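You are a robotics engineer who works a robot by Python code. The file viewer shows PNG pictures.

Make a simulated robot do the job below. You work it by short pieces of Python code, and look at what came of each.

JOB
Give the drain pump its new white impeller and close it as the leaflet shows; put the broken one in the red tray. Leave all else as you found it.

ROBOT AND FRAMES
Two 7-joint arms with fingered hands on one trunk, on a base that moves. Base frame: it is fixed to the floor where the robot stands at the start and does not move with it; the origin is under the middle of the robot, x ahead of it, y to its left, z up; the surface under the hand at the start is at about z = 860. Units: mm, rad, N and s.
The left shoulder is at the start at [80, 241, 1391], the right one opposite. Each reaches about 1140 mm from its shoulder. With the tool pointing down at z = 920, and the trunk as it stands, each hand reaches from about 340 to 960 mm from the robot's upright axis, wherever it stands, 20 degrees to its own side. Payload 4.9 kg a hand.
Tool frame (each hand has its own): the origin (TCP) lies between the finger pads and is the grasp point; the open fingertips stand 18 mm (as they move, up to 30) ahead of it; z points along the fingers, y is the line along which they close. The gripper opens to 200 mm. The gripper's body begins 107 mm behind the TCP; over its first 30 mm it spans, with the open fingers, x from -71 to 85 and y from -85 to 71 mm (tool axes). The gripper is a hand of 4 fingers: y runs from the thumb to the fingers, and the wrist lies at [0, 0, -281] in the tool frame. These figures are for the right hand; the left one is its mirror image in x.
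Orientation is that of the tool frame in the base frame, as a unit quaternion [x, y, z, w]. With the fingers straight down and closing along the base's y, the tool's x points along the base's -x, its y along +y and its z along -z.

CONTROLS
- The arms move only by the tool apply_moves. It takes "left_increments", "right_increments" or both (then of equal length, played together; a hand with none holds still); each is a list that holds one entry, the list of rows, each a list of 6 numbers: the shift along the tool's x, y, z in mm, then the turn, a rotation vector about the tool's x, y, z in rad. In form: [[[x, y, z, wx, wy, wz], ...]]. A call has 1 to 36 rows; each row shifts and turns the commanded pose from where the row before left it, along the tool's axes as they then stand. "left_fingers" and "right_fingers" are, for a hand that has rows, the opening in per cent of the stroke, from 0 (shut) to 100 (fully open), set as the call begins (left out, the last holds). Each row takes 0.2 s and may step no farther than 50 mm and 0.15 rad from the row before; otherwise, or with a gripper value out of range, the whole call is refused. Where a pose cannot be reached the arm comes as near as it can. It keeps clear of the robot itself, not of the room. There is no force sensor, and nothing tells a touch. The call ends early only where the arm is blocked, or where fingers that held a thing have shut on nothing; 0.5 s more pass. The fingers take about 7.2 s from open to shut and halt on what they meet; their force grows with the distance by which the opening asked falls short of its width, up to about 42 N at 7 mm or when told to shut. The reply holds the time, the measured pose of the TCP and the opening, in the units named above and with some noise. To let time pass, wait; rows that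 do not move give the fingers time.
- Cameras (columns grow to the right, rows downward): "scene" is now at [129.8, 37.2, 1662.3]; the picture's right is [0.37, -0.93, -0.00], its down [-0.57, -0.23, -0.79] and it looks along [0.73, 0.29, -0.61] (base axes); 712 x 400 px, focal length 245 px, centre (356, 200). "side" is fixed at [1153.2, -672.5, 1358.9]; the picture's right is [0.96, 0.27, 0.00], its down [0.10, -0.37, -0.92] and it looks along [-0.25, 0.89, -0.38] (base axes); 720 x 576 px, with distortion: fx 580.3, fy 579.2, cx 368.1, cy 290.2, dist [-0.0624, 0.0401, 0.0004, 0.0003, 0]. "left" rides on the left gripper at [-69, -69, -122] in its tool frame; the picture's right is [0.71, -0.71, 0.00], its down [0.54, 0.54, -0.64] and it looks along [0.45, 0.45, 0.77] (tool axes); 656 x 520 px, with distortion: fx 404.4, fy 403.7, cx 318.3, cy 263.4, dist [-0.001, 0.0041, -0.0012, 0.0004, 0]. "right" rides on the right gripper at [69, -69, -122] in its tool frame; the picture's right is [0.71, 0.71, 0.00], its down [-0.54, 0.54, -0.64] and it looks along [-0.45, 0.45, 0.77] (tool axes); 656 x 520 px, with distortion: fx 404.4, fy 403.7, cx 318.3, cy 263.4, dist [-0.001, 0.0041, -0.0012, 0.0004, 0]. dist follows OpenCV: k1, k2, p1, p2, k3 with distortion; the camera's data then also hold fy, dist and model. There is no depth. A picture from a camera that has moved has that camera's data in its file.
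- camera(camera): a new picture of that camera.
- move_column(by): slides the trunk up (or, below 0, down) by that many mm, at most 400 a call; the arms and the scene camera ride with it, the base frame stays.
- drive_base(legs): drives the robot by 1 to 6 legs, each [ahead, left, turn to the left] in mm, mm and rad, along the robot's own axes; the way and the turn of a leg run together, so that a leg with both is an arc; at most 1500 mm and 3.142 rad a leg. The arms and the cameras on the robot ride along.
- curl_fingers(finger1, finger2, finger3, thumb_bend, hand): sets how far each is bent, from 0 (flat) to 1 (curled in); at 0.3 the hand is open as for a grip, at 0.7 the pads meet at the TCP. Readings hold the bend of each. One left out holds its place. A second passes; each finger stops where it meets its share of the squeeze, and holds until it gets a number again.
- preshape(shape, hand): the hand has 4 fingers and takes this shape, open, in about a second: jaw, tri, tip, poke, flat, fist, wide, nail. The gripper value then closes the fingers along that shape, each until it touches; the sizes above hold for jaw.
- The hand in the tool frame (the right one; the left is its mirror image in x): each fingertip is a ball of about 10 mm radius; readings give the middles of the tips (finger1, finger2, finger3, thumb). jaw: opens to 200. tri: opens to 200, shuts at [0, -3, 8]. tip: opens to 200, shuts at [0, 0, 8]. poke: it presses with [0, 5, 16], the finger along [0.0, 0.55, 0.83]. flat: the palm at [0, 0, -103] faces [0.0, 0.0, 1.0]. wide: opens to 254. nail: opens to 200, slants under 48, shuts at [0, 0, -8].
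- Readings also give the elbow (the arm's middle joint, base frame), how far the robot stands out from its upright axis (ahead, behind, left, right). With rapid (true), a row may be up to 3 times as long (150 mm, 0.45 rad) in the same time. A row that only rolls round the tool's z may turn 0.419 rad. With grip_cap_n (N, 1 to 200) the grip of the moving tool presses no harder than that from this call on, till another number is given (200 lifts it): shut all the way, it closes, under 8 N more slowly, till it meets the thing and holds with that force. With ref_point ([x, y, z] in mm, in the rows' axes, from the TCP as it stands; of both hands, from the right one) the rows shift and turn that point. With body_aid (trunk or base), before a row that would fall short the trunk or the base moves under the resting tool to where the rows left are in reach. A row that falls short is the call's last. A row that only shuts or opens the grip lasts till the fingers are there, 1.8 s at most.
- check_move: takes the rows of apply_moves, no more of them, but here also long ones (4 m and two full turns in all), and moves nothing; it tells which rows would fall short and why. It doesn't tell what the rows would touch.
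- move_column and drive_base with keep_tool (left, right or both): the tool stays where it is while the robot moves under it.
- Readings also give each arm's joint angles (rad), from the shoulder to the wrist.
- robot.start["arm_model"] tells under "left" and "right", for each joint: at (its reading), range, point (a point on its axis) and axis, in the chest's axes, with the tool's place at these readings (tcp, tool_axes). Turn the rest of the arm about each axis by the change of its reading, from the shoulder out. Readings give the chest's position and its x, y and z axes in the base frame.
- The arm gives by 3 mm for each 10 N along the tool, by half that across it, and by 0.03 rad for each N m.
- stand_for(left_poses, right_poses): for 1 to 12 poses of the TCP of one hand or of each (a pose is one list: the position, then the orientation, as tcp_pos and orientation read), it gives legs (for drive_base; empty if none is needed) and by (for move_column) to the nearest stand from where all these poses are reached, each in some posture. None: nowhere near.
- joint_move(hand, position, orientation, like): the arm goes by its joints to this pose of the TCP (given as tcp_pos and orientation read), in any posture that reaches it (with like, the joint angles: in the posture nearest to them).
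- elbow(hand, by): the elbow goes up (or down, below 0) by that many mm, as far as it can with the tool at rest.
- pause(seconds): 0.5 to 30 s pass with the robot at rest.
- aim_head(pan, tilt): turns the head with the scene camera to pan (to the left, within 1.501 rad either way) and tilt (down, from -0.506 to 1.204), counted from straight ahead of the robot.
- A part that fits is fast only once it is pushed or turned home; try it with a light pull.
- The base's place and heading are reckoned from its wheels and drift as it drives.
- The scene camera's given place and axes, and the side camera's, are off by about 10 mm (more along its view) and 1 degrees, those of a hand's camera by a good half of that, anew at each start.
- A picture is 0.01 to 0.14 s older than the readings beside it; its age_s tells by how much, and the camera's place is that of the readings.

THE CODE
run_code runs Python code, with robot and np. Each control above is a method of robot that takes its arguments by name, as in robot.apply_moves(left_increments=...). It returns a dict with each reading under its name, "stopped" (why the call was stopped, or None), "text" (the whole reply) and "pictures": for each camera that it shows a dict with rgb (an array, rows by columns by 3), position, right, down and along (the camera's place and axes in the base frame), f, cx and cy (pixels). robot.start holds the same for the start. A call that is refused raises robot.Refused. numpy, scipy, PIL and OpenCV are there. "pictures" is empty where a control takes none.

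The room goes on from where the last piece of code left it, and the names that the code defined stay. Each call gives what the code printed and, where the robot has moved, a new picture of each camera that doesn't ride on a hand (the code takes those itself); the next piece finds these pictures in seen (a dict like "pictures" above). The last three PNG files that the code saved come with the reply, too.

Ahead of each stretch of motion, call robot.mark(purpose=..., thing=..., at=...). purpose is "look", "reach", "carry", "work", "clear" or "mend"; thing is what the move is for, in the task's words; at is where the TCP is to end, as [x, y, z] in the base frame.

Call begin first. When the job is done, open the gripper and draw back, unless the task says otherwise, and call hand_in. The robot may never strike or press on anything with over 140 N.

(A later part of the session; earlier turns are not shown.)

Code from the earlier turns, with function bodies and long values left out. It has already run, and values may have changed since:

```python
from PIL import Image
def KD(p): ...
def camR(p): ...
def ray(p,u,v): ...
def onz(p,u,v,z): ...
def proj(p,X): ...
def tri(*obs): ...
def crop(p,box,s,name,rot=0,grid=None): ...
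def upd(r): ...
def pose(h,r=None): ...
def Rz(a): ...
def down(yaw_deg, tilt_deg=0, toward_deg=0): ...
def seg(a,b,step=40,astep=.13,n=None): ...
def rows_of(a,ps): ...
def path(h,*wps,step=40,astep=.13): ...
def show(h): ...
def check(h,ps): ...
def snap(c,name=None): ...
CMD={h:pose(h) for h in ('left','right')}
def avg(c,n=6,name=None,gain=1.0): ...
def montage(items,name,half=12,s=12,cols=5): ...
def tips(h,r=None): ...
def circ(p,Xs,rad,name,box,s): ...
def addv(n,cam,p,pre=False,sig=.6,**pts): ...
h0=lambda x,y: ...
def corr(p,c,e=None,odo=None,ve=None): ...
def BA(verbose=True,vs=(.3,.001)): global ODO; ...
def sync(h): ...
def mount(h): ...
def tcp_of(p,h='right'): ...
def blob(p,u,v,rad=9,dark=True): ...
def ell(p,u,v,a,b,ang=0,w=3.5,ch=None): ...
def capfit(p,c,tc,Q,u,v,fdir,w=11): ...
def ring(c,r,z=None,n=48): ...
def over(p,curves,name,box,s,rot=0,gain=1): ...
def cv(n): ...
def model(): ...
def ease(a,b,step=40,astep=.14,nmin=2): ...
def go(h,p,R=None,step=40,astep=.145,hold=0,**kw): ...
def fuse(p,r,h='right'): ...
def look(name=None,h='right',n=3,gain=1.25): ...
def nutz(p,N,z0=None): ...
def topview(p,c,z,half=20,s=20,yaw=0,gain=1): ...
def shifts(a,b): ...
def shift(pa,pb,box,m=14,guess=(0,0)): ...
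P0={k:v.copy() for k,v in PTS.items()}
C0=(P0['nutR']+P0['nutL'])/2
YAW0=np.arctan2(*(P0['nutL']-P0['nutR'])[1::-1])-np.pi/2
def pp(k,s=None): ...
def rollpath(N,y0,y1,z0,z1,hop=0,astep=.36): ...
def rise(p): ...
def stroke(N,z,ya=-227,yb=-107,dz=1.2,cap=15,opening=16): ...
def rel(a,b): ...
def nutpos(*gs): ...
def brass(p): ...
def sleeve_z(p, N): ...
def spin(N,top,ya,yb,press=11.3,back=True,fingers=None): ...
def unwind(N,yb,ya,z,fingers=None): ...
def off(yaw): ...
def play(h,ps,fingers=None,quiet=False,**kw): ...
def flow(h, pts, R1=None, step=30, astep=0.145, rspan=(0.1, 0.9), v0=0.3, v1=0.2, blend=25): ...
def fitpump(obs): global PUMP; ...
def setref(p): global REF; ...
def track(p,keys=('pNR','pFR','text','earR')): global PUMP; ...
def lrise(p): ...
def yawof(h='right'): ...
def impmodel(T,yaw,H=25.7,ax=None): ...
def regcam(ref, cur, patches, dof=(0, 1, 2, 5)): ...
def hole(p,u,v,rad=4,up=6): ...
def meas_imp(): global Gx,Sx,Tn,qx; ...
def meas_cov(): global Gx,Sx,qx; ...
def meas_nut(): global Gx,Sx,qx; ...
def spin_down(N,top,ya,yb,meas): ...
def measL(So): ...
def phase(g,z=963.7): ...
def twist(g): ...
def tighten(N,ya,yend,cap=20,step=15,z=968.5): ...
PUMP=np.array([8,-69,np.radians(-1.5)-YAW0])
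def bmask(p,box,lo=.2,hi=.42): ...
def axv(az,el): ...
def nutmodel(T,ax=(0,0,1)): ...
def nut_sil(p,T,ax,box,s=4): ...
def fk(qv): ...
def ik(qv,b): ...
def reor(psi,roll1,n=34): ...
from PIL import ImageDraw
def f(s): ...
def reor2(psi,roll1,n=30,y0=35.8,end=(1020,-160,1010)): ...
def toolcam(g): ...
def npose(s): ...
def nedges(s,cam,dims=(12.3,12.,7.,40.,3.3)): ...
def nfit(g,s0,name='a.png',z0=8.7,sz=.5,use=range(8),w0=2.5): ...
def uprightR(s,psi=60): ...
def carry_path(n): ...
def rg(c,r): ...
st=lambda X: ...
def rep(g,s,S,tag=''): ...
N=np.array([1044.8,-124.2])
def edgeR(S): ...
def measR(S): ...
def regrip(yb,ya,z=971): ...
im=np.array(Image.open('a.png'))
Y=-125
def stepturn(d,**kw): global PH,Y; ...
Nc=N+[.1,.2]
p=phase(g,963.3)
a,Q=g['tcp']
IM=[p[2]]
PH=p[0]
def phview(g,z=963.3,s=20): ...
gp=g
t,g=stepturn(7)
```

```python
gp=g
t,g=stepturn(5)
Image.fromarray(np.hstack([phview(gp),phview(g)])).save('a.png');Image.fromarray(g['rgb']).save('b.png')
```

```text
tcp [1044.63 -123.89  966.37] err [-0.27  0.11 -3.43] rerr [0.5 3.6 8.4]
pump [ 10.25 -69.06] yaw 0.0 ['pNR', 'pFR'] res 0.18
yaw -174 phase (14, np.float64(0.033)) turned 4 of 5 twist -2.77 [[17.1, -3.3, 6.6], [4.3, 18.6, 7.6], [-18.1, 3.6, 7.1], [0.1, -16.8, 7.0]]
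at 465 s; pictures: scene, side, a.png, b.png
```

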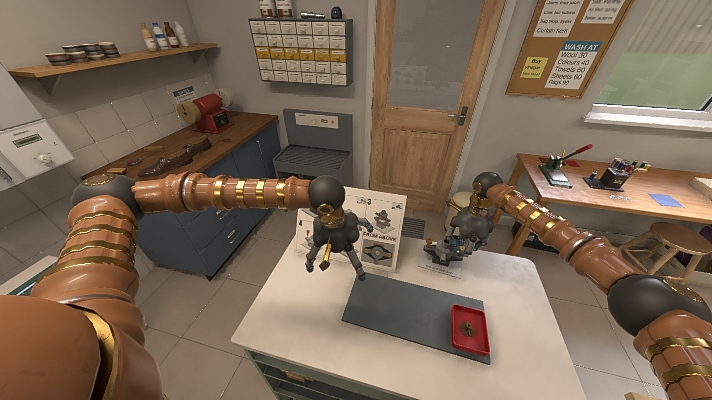

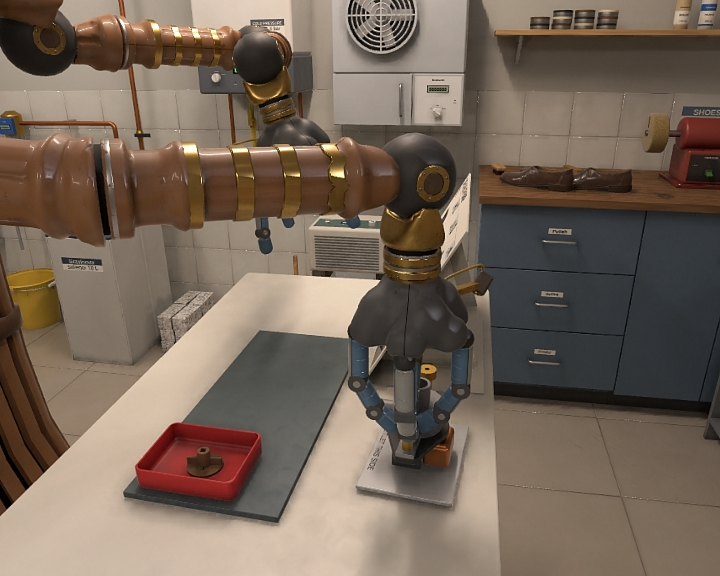

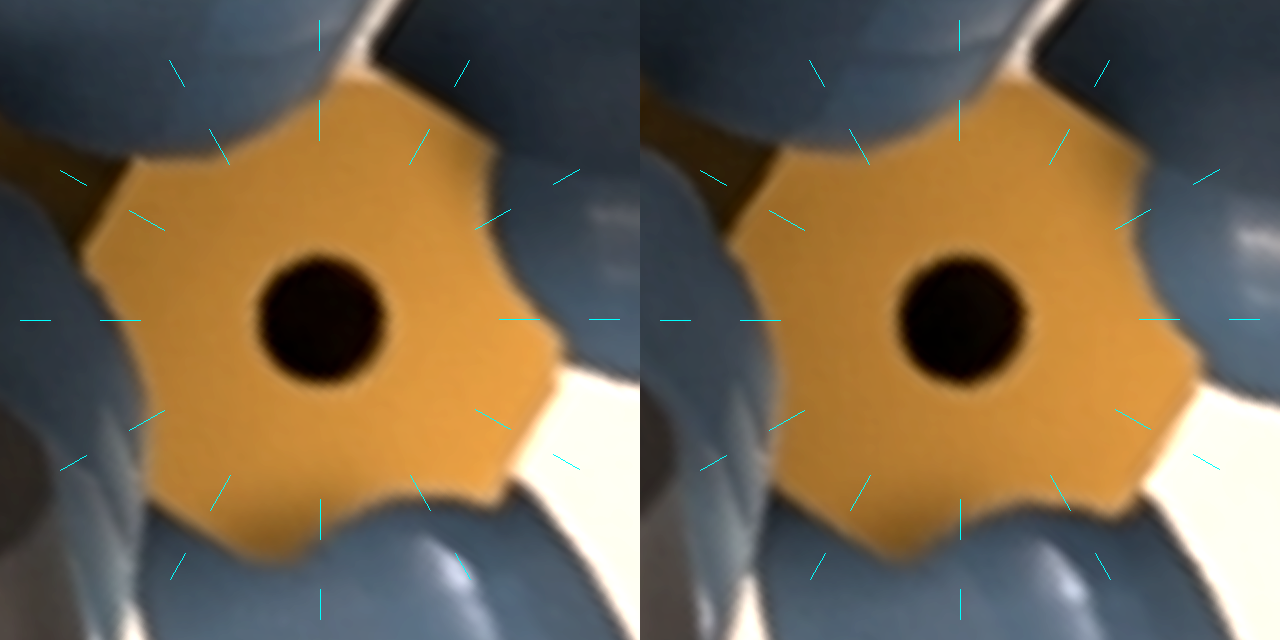

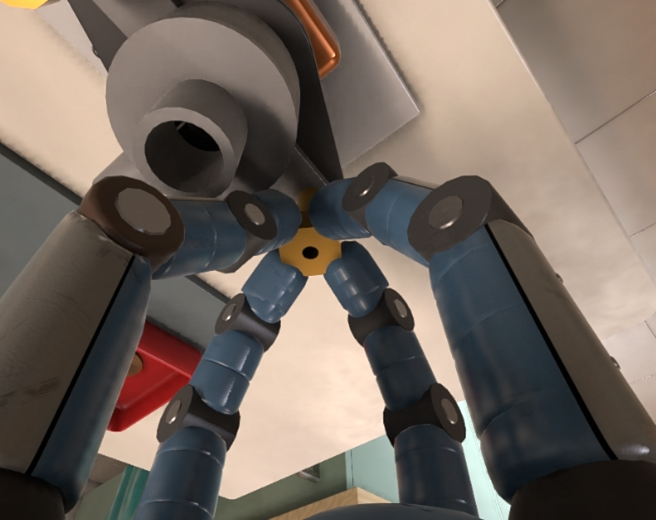

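```python
gp=g
t,g=stepturn(8)
Image.fromarray(np.hstack([phview(gp),phview(g)])).save('a.png');Image.fromarray(g['rgb']).save('b.png')
```

```text
tcp [1044.32 -124.38  966.49] err [-0.58 -0.38 -3.31] rerr [ 1.3 -2.2 19.4]
pump [ 10.37 -69.26] yaw -0.93 ['pNR', 'pFR'] res 0.86
yaw -182 phase (7, np.float64(0.037)) turned 7 of 8 twist -2.77 [[17.1, -3.3, 6.6], [4.3, 18.6, 7.6], [-18.1, 3.6, 7.1], [0.1, -16.8, 7.0]]
at 466 s; pictures: scene, side, a.png, b.png
```

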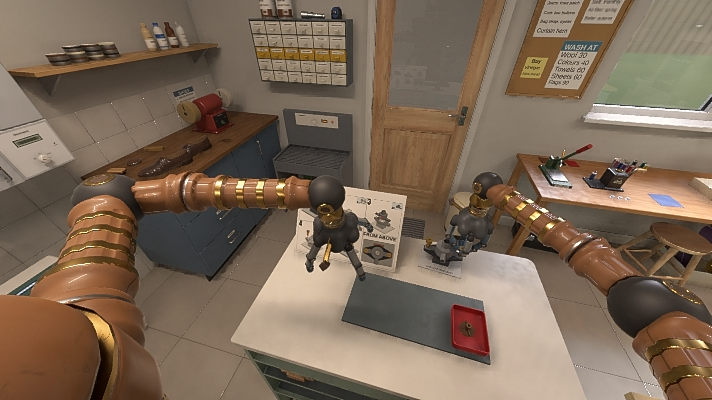

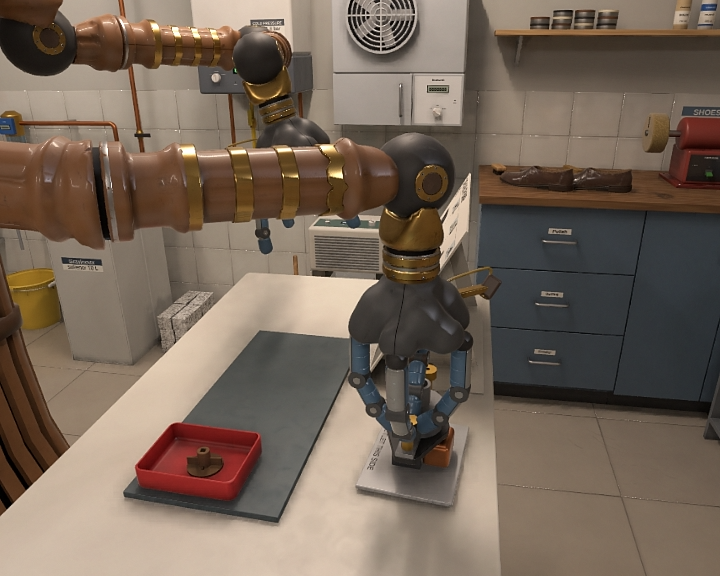

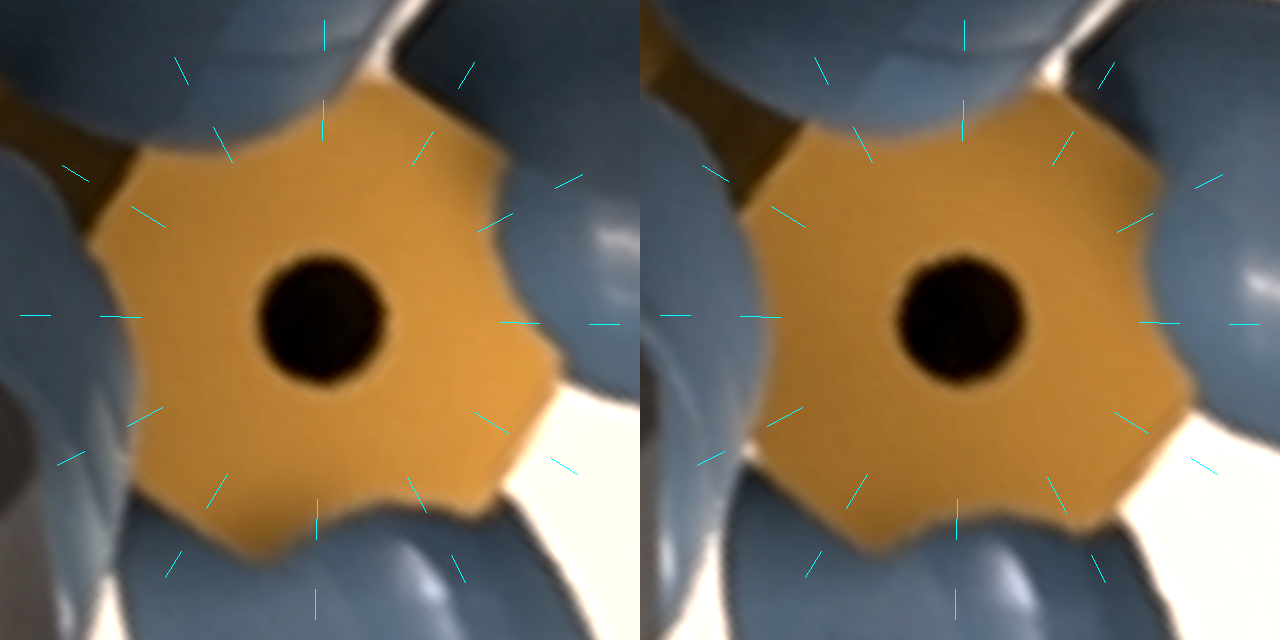

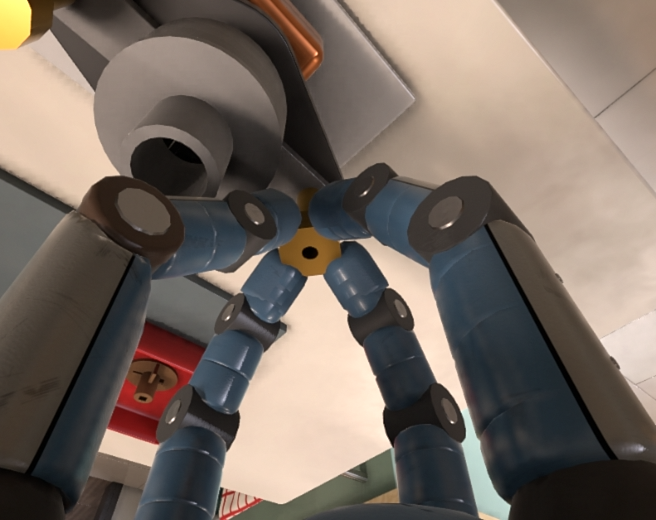

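```python
gp=g
t,g=stepturn(7)
Image.fromarray(np.hstack([phview(gp),phview(g)])).save('a.png');Image.fromarray(g['rgb']).save('b.png')
```

```text
tcp [1042.77 -123.82  966.18] err [-2.13  0.18 -3.62] rerr [ 1.6  5.4 22.7]
pump [ 15.01 -68.11] yaw -6.08 ['pNR', 'pFR'] res 0.27
yaw -189 phase (17, np.float64(0.033)) turned 20 of 7 twist 2.12 [[19.0, 3.3, 7.2], [-3.1, 18.2, 7.8], [-19.5, -2.1, 8.1], [0.0, -18.2, 7.4]]
at 467 s; pictures: scene, side, a.png, b.png
```

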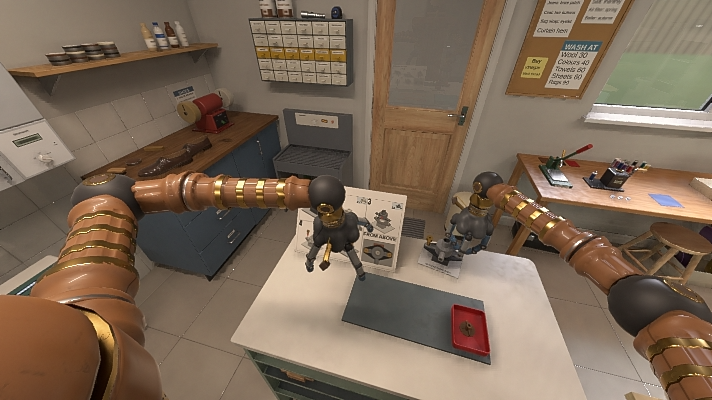

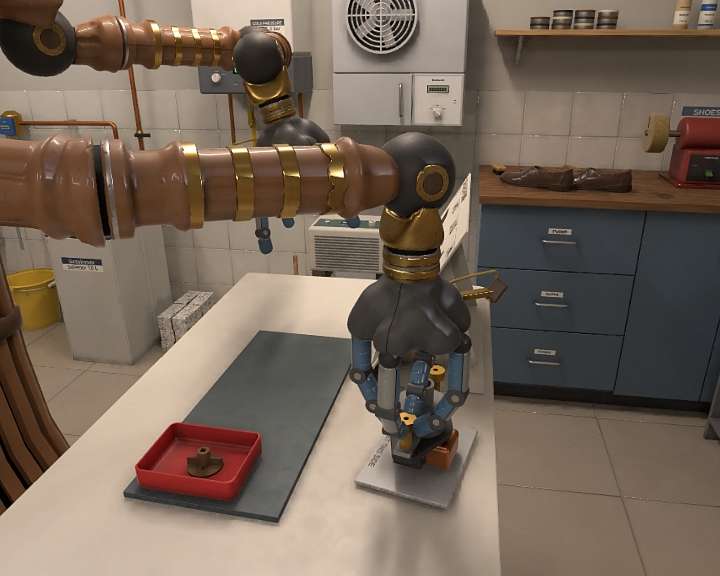

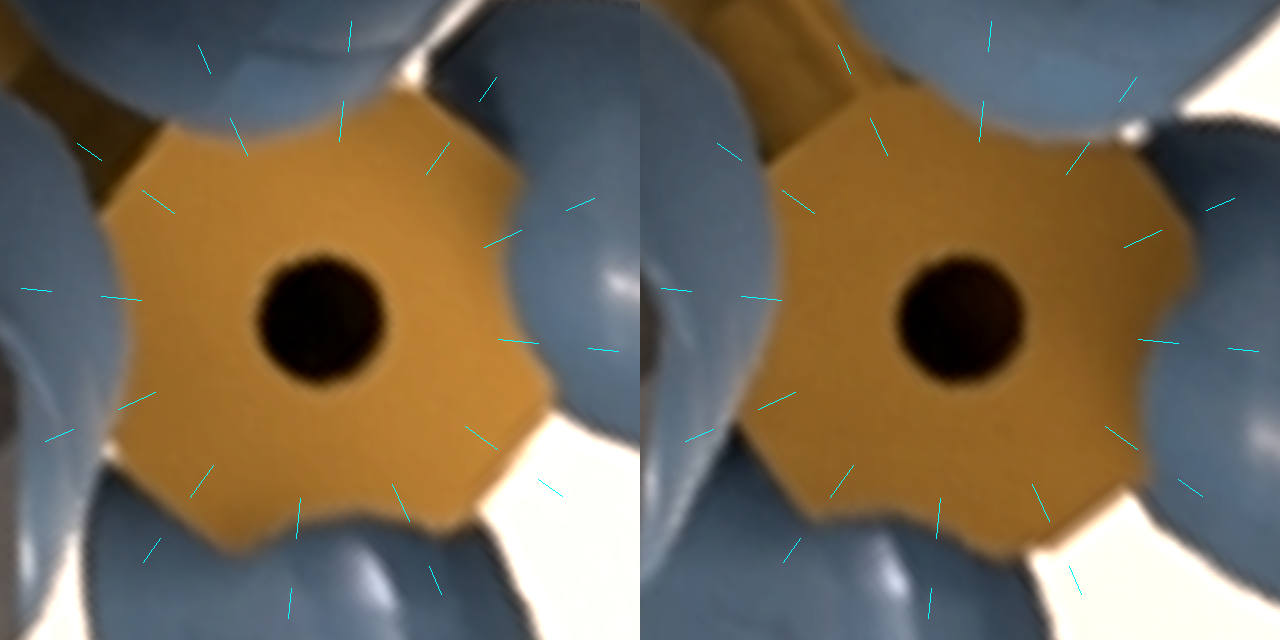

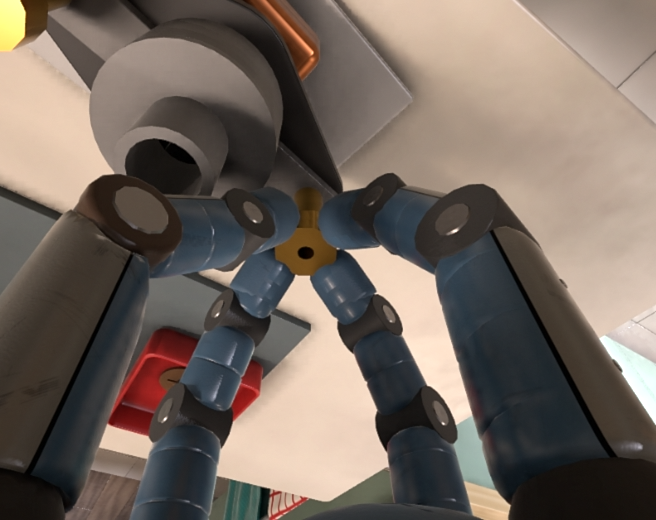

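```python
robot.mark(purpose='clear',thing='right thumb nut',at=[1044,-124,1000])
play('right',[(np.array([1044.,-124.3,z]),down(-187.5)) for z in (969.8,970.5,973,979,987,994,999)],fingers=15)
g19=look('b.png',n=5);S19=avg('side',10);track(S19,('pNR','pFR','text'));track(S19,('pNR','pFR','text','inlet'))
q=corr(g19,'right');u=proj(q,[1043.5,-124,963.3])[0];b=blob(g19,*u,10);cR=onz(q,*b,963.3);print(cR,pp('nutR'),pp('nutL'),pp('inlet'))
def phv(q,c,s=16):
    I=Image.fromarray(topview(q,c,c[2],18,s,gain=1.1));d=ImageDraw.Draw(I);m=18*s
    for k in range(12):
        t=np.radians(30*k+np.degrees(YAW0+PUMP[2]));d.line([(m-r*s*np.sin(t),m-r*s*np.cos(t)) for r in (9,11)],fill='cyan');d.line([(m-r*s*np.sin(t),m-r*s*np.cos(t)) for r in (13.5,15)],fill='cyan')
    return np.array(I)
Image.fromarray(phv(q,cR)).save('a.png');crop(S19,(345,350,490,515),6,'c.png')
```

```text
right t 469.1 pos [1043.9 -125.2  995.5] err [-0.1 -0.9 -3.5] rerr [ 0.004 -0.002 -0.003] w 29.7 q [0.358, 1.333, -1.431, 1.061, 1.297, -1.567, 2.389]
tcp [1043.82 -124.83  995.85] err [-0.18 -0.53 -3.15] rerr [ 4.1 -0.6 -3. ]
pump [ 15.53 -67.98] yaw -7.11 ['pNR', 'pFR'] res 0.24
pump [ 15.54 -67.98] yaw -7.12 ['pNR', 'pFR'] res 0.24
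[1041.257 -123.645  963.3  ] [1043.253 -123.885  963.552] [1058.035   -5.496  963.578] [1050.683  -64.658  977.588]
at 469 s; pictures: scene, side, b.png, a.png, c.png
```

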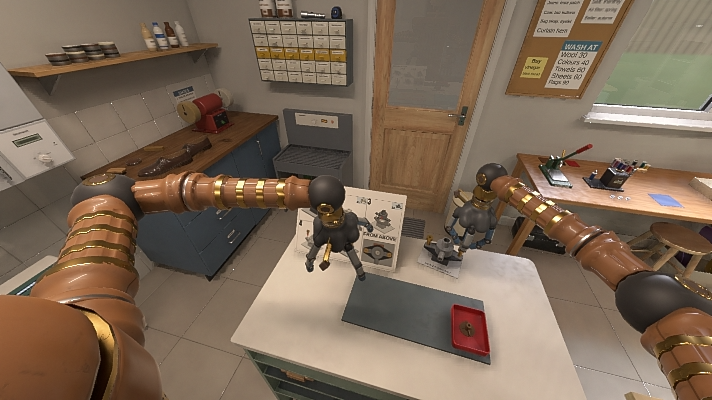

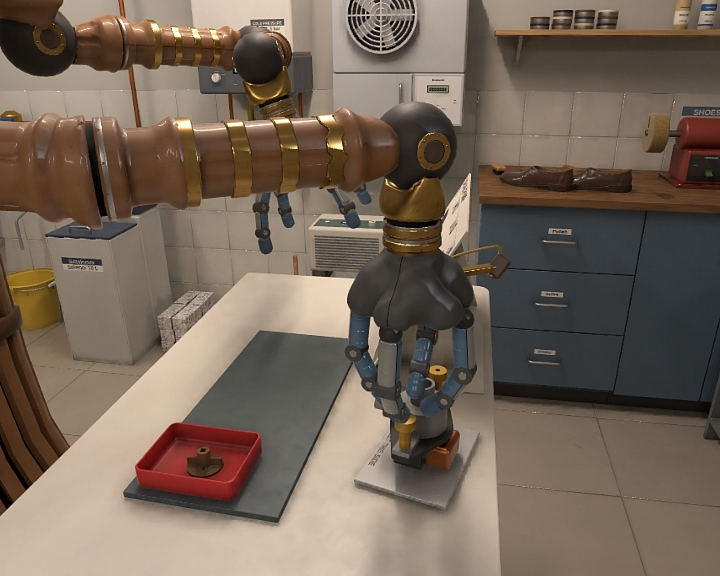

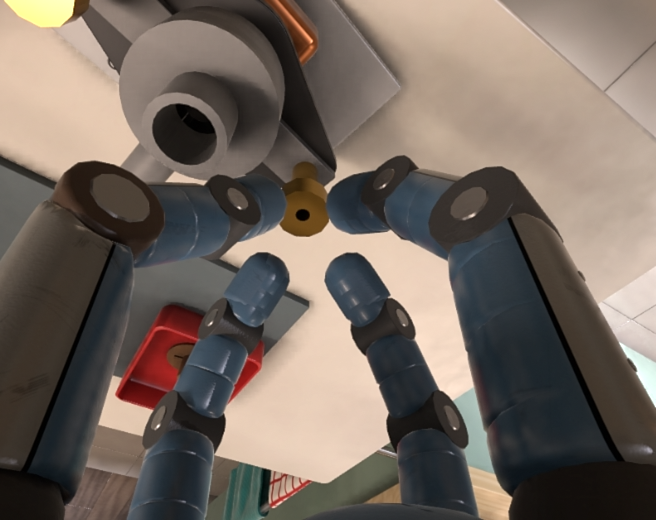

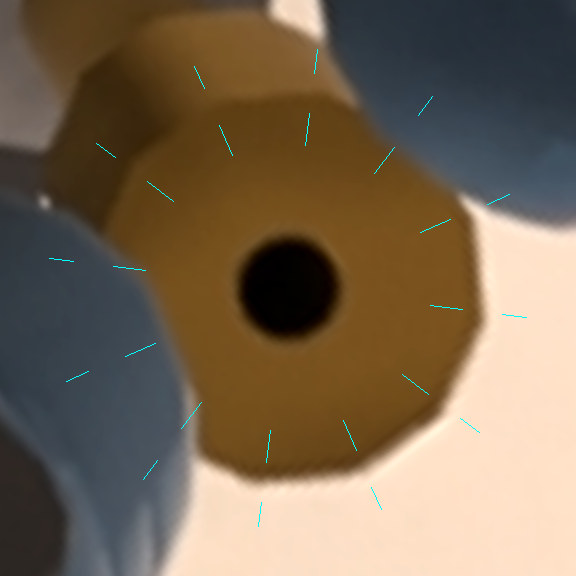

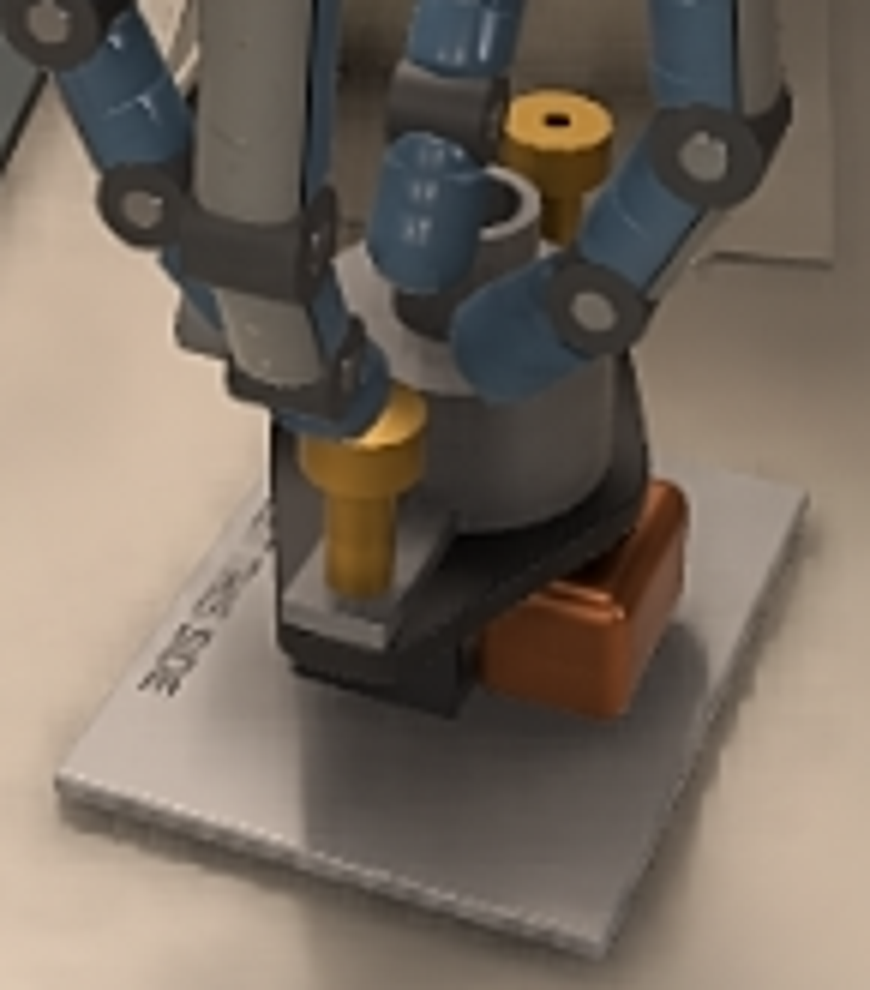

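```python
qS=corr(S19,'side');e=ell(g19,181,135,41,43,0,4);print(e);cI=onz(q,e[0],e[1],977.6);hl=hole(S19,437.3,369.6,3);cL=onz(qS,*hl,963.5)
print(cI,cL,cR,np.degrees(np.arctan2(-(cL-cR)[0],(cL-cR)[1])),np.degrees(np.arctan2(-(cI-cR)[0],(cI-cR)[1])),np.linalg.norm(cL-cR))
fitpump([(q,'nutR',np.array(b),1.),(q,'inlet',np.array(e[:2]),1.5),(qS,'nutL',np.array(hl),.5)])
print(pp('inlet'),C0,np.degrees(YAW0),{k:pp(k).round() for k in ('pNR','pFR','pNL')},{k:P0[k].round() for k in ('pNR','pFR','pNL')})
```

```text
(179.92, 135.8, 42.06, 44.5, np.float64(2.72))
[1049.287  -64.384  977.6  ] [1060.162   -5.183  963.5  ] [1041.257 -123.645  963.3  ] -9.06715915004216 -7.7158989144707935 119.9606519854737
pump [ 15.19 -67.83] yaw -8.91 [-0.6  0.4  1.1 -1.4 -1.   0.1]
[1050.336  -64.503  977.588] [1035.103    3.294  963.565] 11.260717268767593 {'pNR': array([ 980., -134.,  868.]), 'pFR': array([1096., -152.,  867.]), 'pNL': array([1005.,   22.,  868.])} {'pNR': array([992., -86., 868.]), 'pFR': array([1108.,  -63.,  867.]), 'pNL': array([962.,  69., 868.])}
at 469 s; pictures: none, as the robot has not moved
```

```python
CP=np.array([1050.2,-64.4]);robot.mark(purpose='reach',thing='drain pump',at=[1050,-64,943])
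ps=flow('right',[np.r_[1045,-118,1008],np.r_[CP,1008],np.r_[CP,975]],down(-54),step=12,rspan=(0.0,.8),blend=15)
print(len(ps));play('right',ps,fingers=41)
g20=look('a.png');q=corr(g20,'right');print(g20['tips'].tolist())
over(q,[rg(pp('inlet'),15),rg(np.r_[CP,951],32)],'b.png',(200,140,420,340),4)
```

```text
24
right t 474.0 pos [1049.7  -64.7  972.3] err [-0.5 -0.3 -2.7] rerr [-0.001  0.003 -0.004] w 82.4 q [0.229, 1.365, -1.525, 0.934, 1.379, -1.484, 0.082]
tcp [1050.92  -64.78  972.23] err [ 0.72 -0.38 -2.77] rerr [-0.8  2.6 -3.1]
[[50.4, 0.4, 7.7], [0.6, 52.0, 8.4], [-51.1, 0.1, 8.4], [-0.3, -50.3, 8.7]]
at 474 s; pictures: scene, side, a.png, b.png
```

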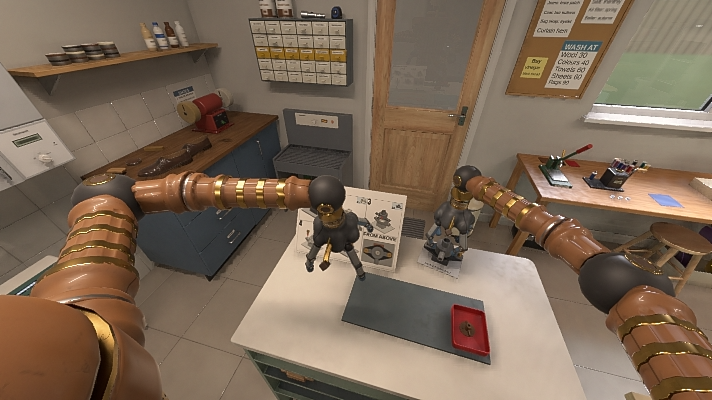

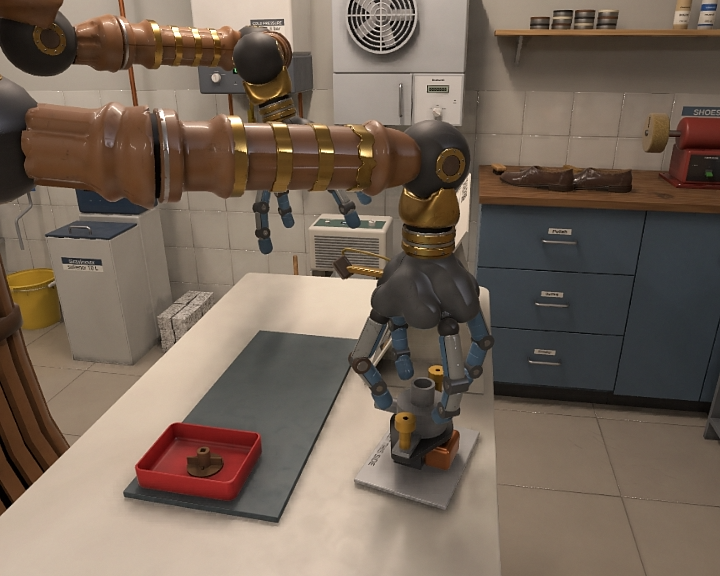

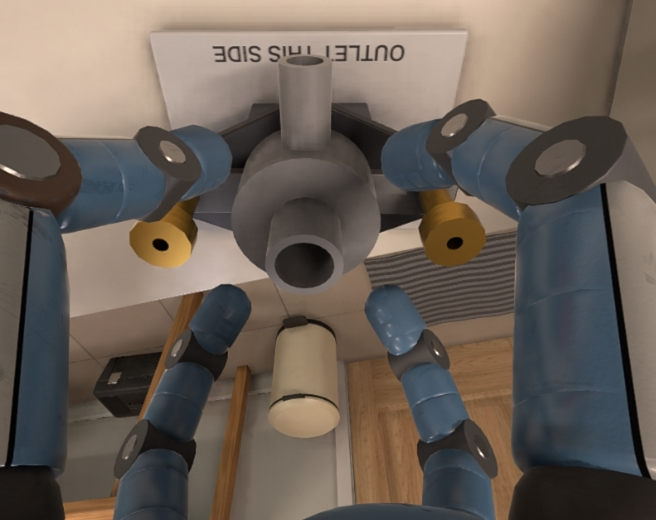

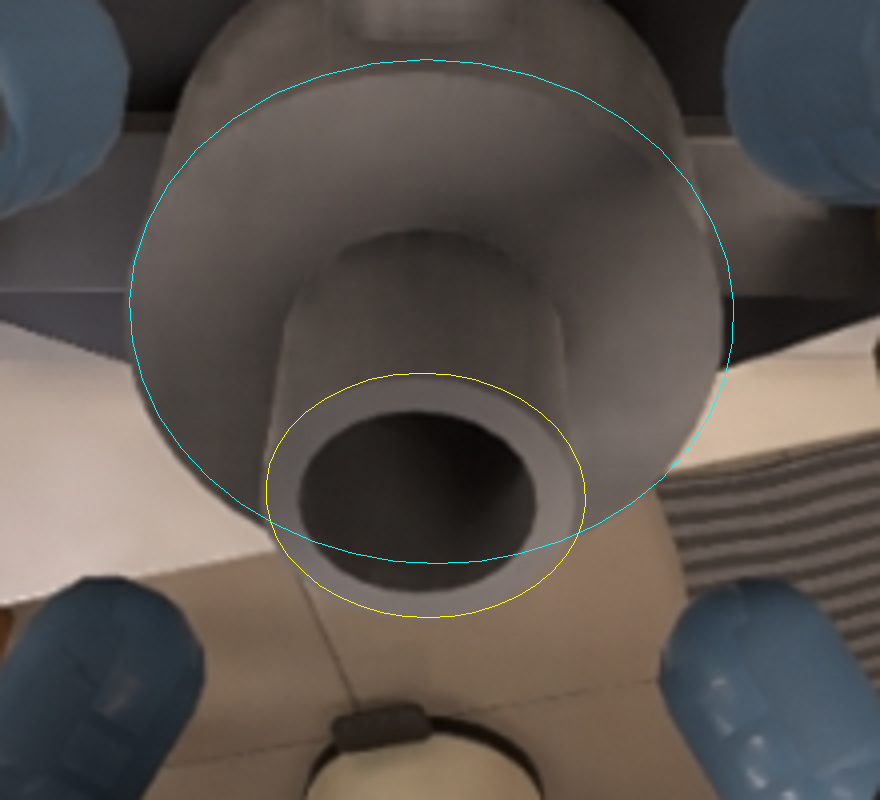

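```python
CP=np.array([1050.3,-64.8])
go('right',np.r_[CP,945.5],step=12,quiet=True)
play('right',[CMD['right']]*3,fingers=0,grip_cap_n=30)
g21=look();print(g21['tips'].tolist())
robot.mark(purpose='carry',thing='drain pump, back to its place',at=[1035,3,943])
play('right',ease(CMD['right'],(np.array([1035.5,1.0,945.8]),down(-33.5)),step=8))
g22=look('a.png');S22=avg('side',10);print(g22['tips'].tolist())
q=corr(g22,'right');qS=corr(S22,'side')
over(qS,[np.array([P0['pNL'],P0['pNR'],P0['pFR']]),rg(P0['nutR'],12.3),rg(P0['nutL'],12.3),rg(P0['inlet'],15)],'b.png',(330,290,500,490),5)
```

```text
right t 477.6 pos [1050.9  -65.   941.2] err [ 0.6 -0.2 -4.3] rerr [-0.004  0.002 -0.004] w 58.9 q [0.213, 1.339, -1.552, 0.895, 1.375, -1.44, 0.066]
tcp [1050.78  -64.78  940.62] err [ 0.48  0.02 -4.88] rerr [-2.7  2.5 -3.9]
[[37.3, 0.2, 6.0], [-0.4, 37.2, 7.5], [-37.3, -0.5, 8.4], [-0.2, -37.0, 6.3]]
right t 480.1 pos [1038.5   -1.1  940.5] err [ 3.  -2.1 -5.3] rerr [-0.005 -0.003 -0.01 ] w 58.9 q [0.122, 1.347, -1.569, 0.88, 1.388, -1.428, -0.208]
tcp [1038.13   -1.26  940.54] err [ 2.63 -2.26 -5.26] rerr [-5.5 -2.9 -9.4]
[[36.2, 0.7, 7.0], [-0.9, 36.6, 6.9], [-38.6, -0.8, 7.9], [-0.2, -37.0, 6.3]]
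at 480 s; pictures: scene, side, a.png, b.png
```

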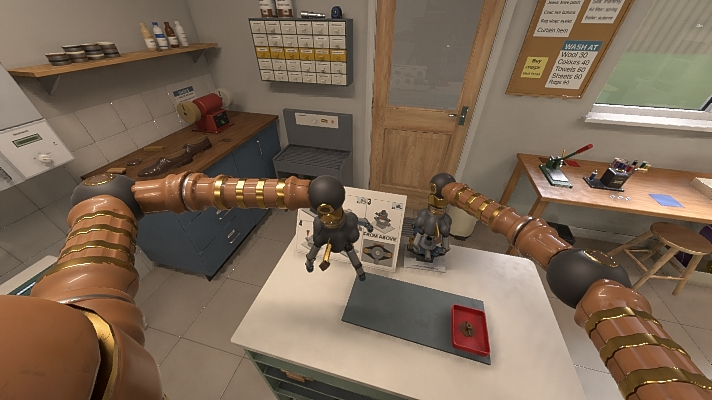

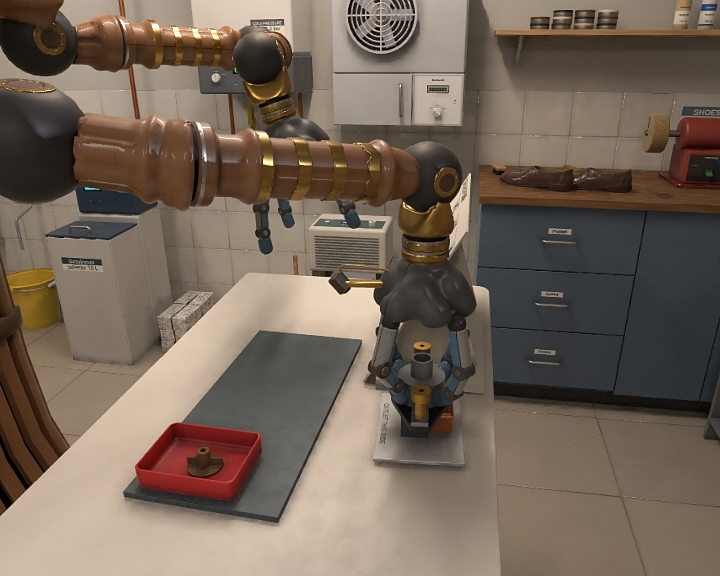

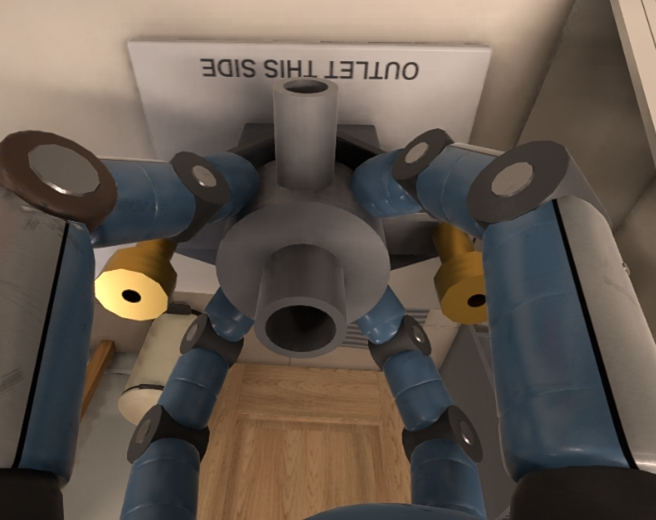

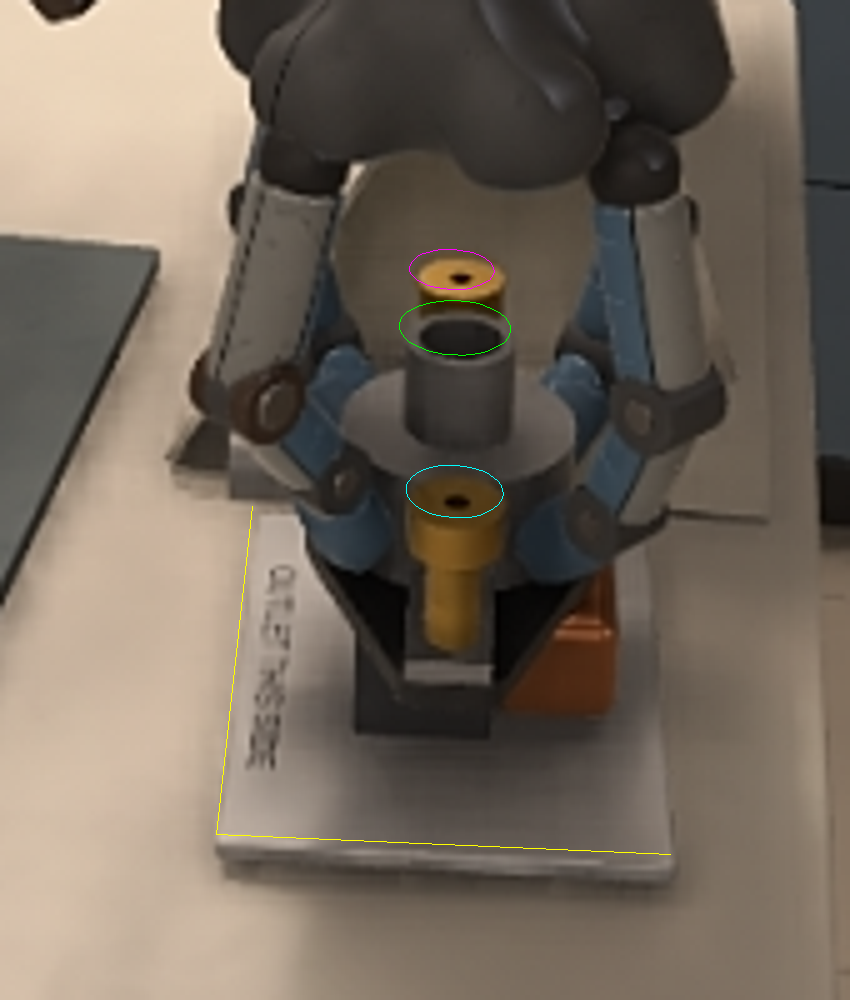

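```python
robot.mark(purpose='clear',thing='drain pump',at=[900,-130,1090])
p=np.array([1037.,-1.,947.]);R=CMD['right'][1]
play('right',[(p,R)]*3,fingers=41,quiet=True)
g=look();print(g['tips'].tolist())
play('right',ease(CMD['right'],(np.array([1036,-3,1025.]),R),step=20))
g23=look('a.png',n=6)
```

```text
tcp [1038.99   -0.08  943.04] err [ 1.99  0.92 -3.96] rerr [ 0.3 -1.1 -5. ]
[[50.1, 0.1, 7.1], [-0.4, 51.0, 8.5], [-51.3, 0.3, 7.8], [0.6, -50.7, 7.6]]
right t 483.4 pos [1036.    -3.8 1020.9] err [ 0.  -0.8 -4.1] rerr [-0.001 -0.002 -0.006] w 82.3 q [0.166, 1.433, -1.531, 0.972, 1.431, -1.518, -0.175]
tcp [1036.82   -3.98 1021.44] err [ 0.82 -0.98 -3.56] rerr [-0.  -1.8 -5.7]
at 483 s; pictures: scene, side, a.png
```

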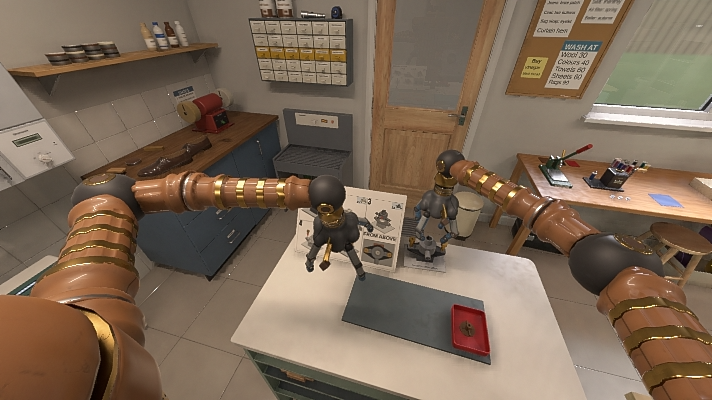

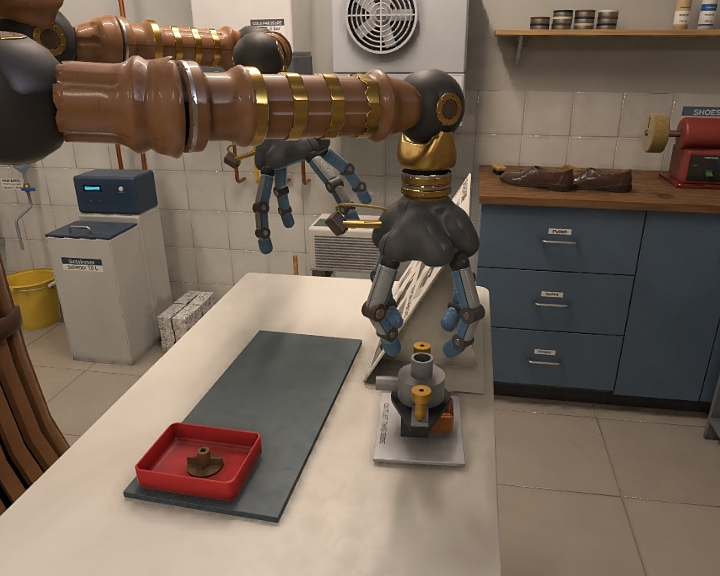

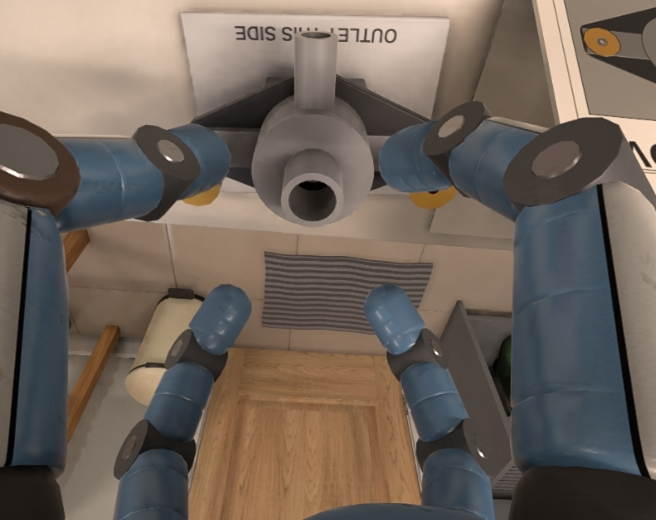

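```python
play('right',flow('right',[(1000,-50,1070),(890,-110,1100)],step=35),fingers=70)
g24=look('a.png',n=6);S24=avg('side',10)
S0=robot.start['pictures']['side']
bx=(110,160,510,540)
ims=[np.array(Image.fromarray(np.asarray(x['rgb']).astype(np.uint8)).crop(bx).resize((800,760),Image.BICUBIC)) for x in (S0,S24)]
Image.fromarray(np.hstack(ims)).save('b.png')
bx=(365,330,475,475)
ims=[np.array(Image.fromarray(np.asarray(x['rgb']).astype(np.uint8)).crop(bx).resize((770,1015),Image.BICUBIC)) for x in (S0,S24)]
Image.fromarray(np.hstack(ims)).save('c.png')
```

```text
right t 486.2 pos [ 891.  -111.7 1096.5] err [ 1.  -1.7 -3.5] rerr [-0.001 -0.002 -0.006] w 139.1 q [0.602, 1.475, -1.504, 1.71, 1.48, -1.644, 0.12]
tcp [ 891.38 -110.63 1095.36] err [ 1.38 -0.63 -4.64] rerr [ 0.6 -2.  -5.3]
at 486 s; pictures: scene, side, a.png, b.png, c.png
```

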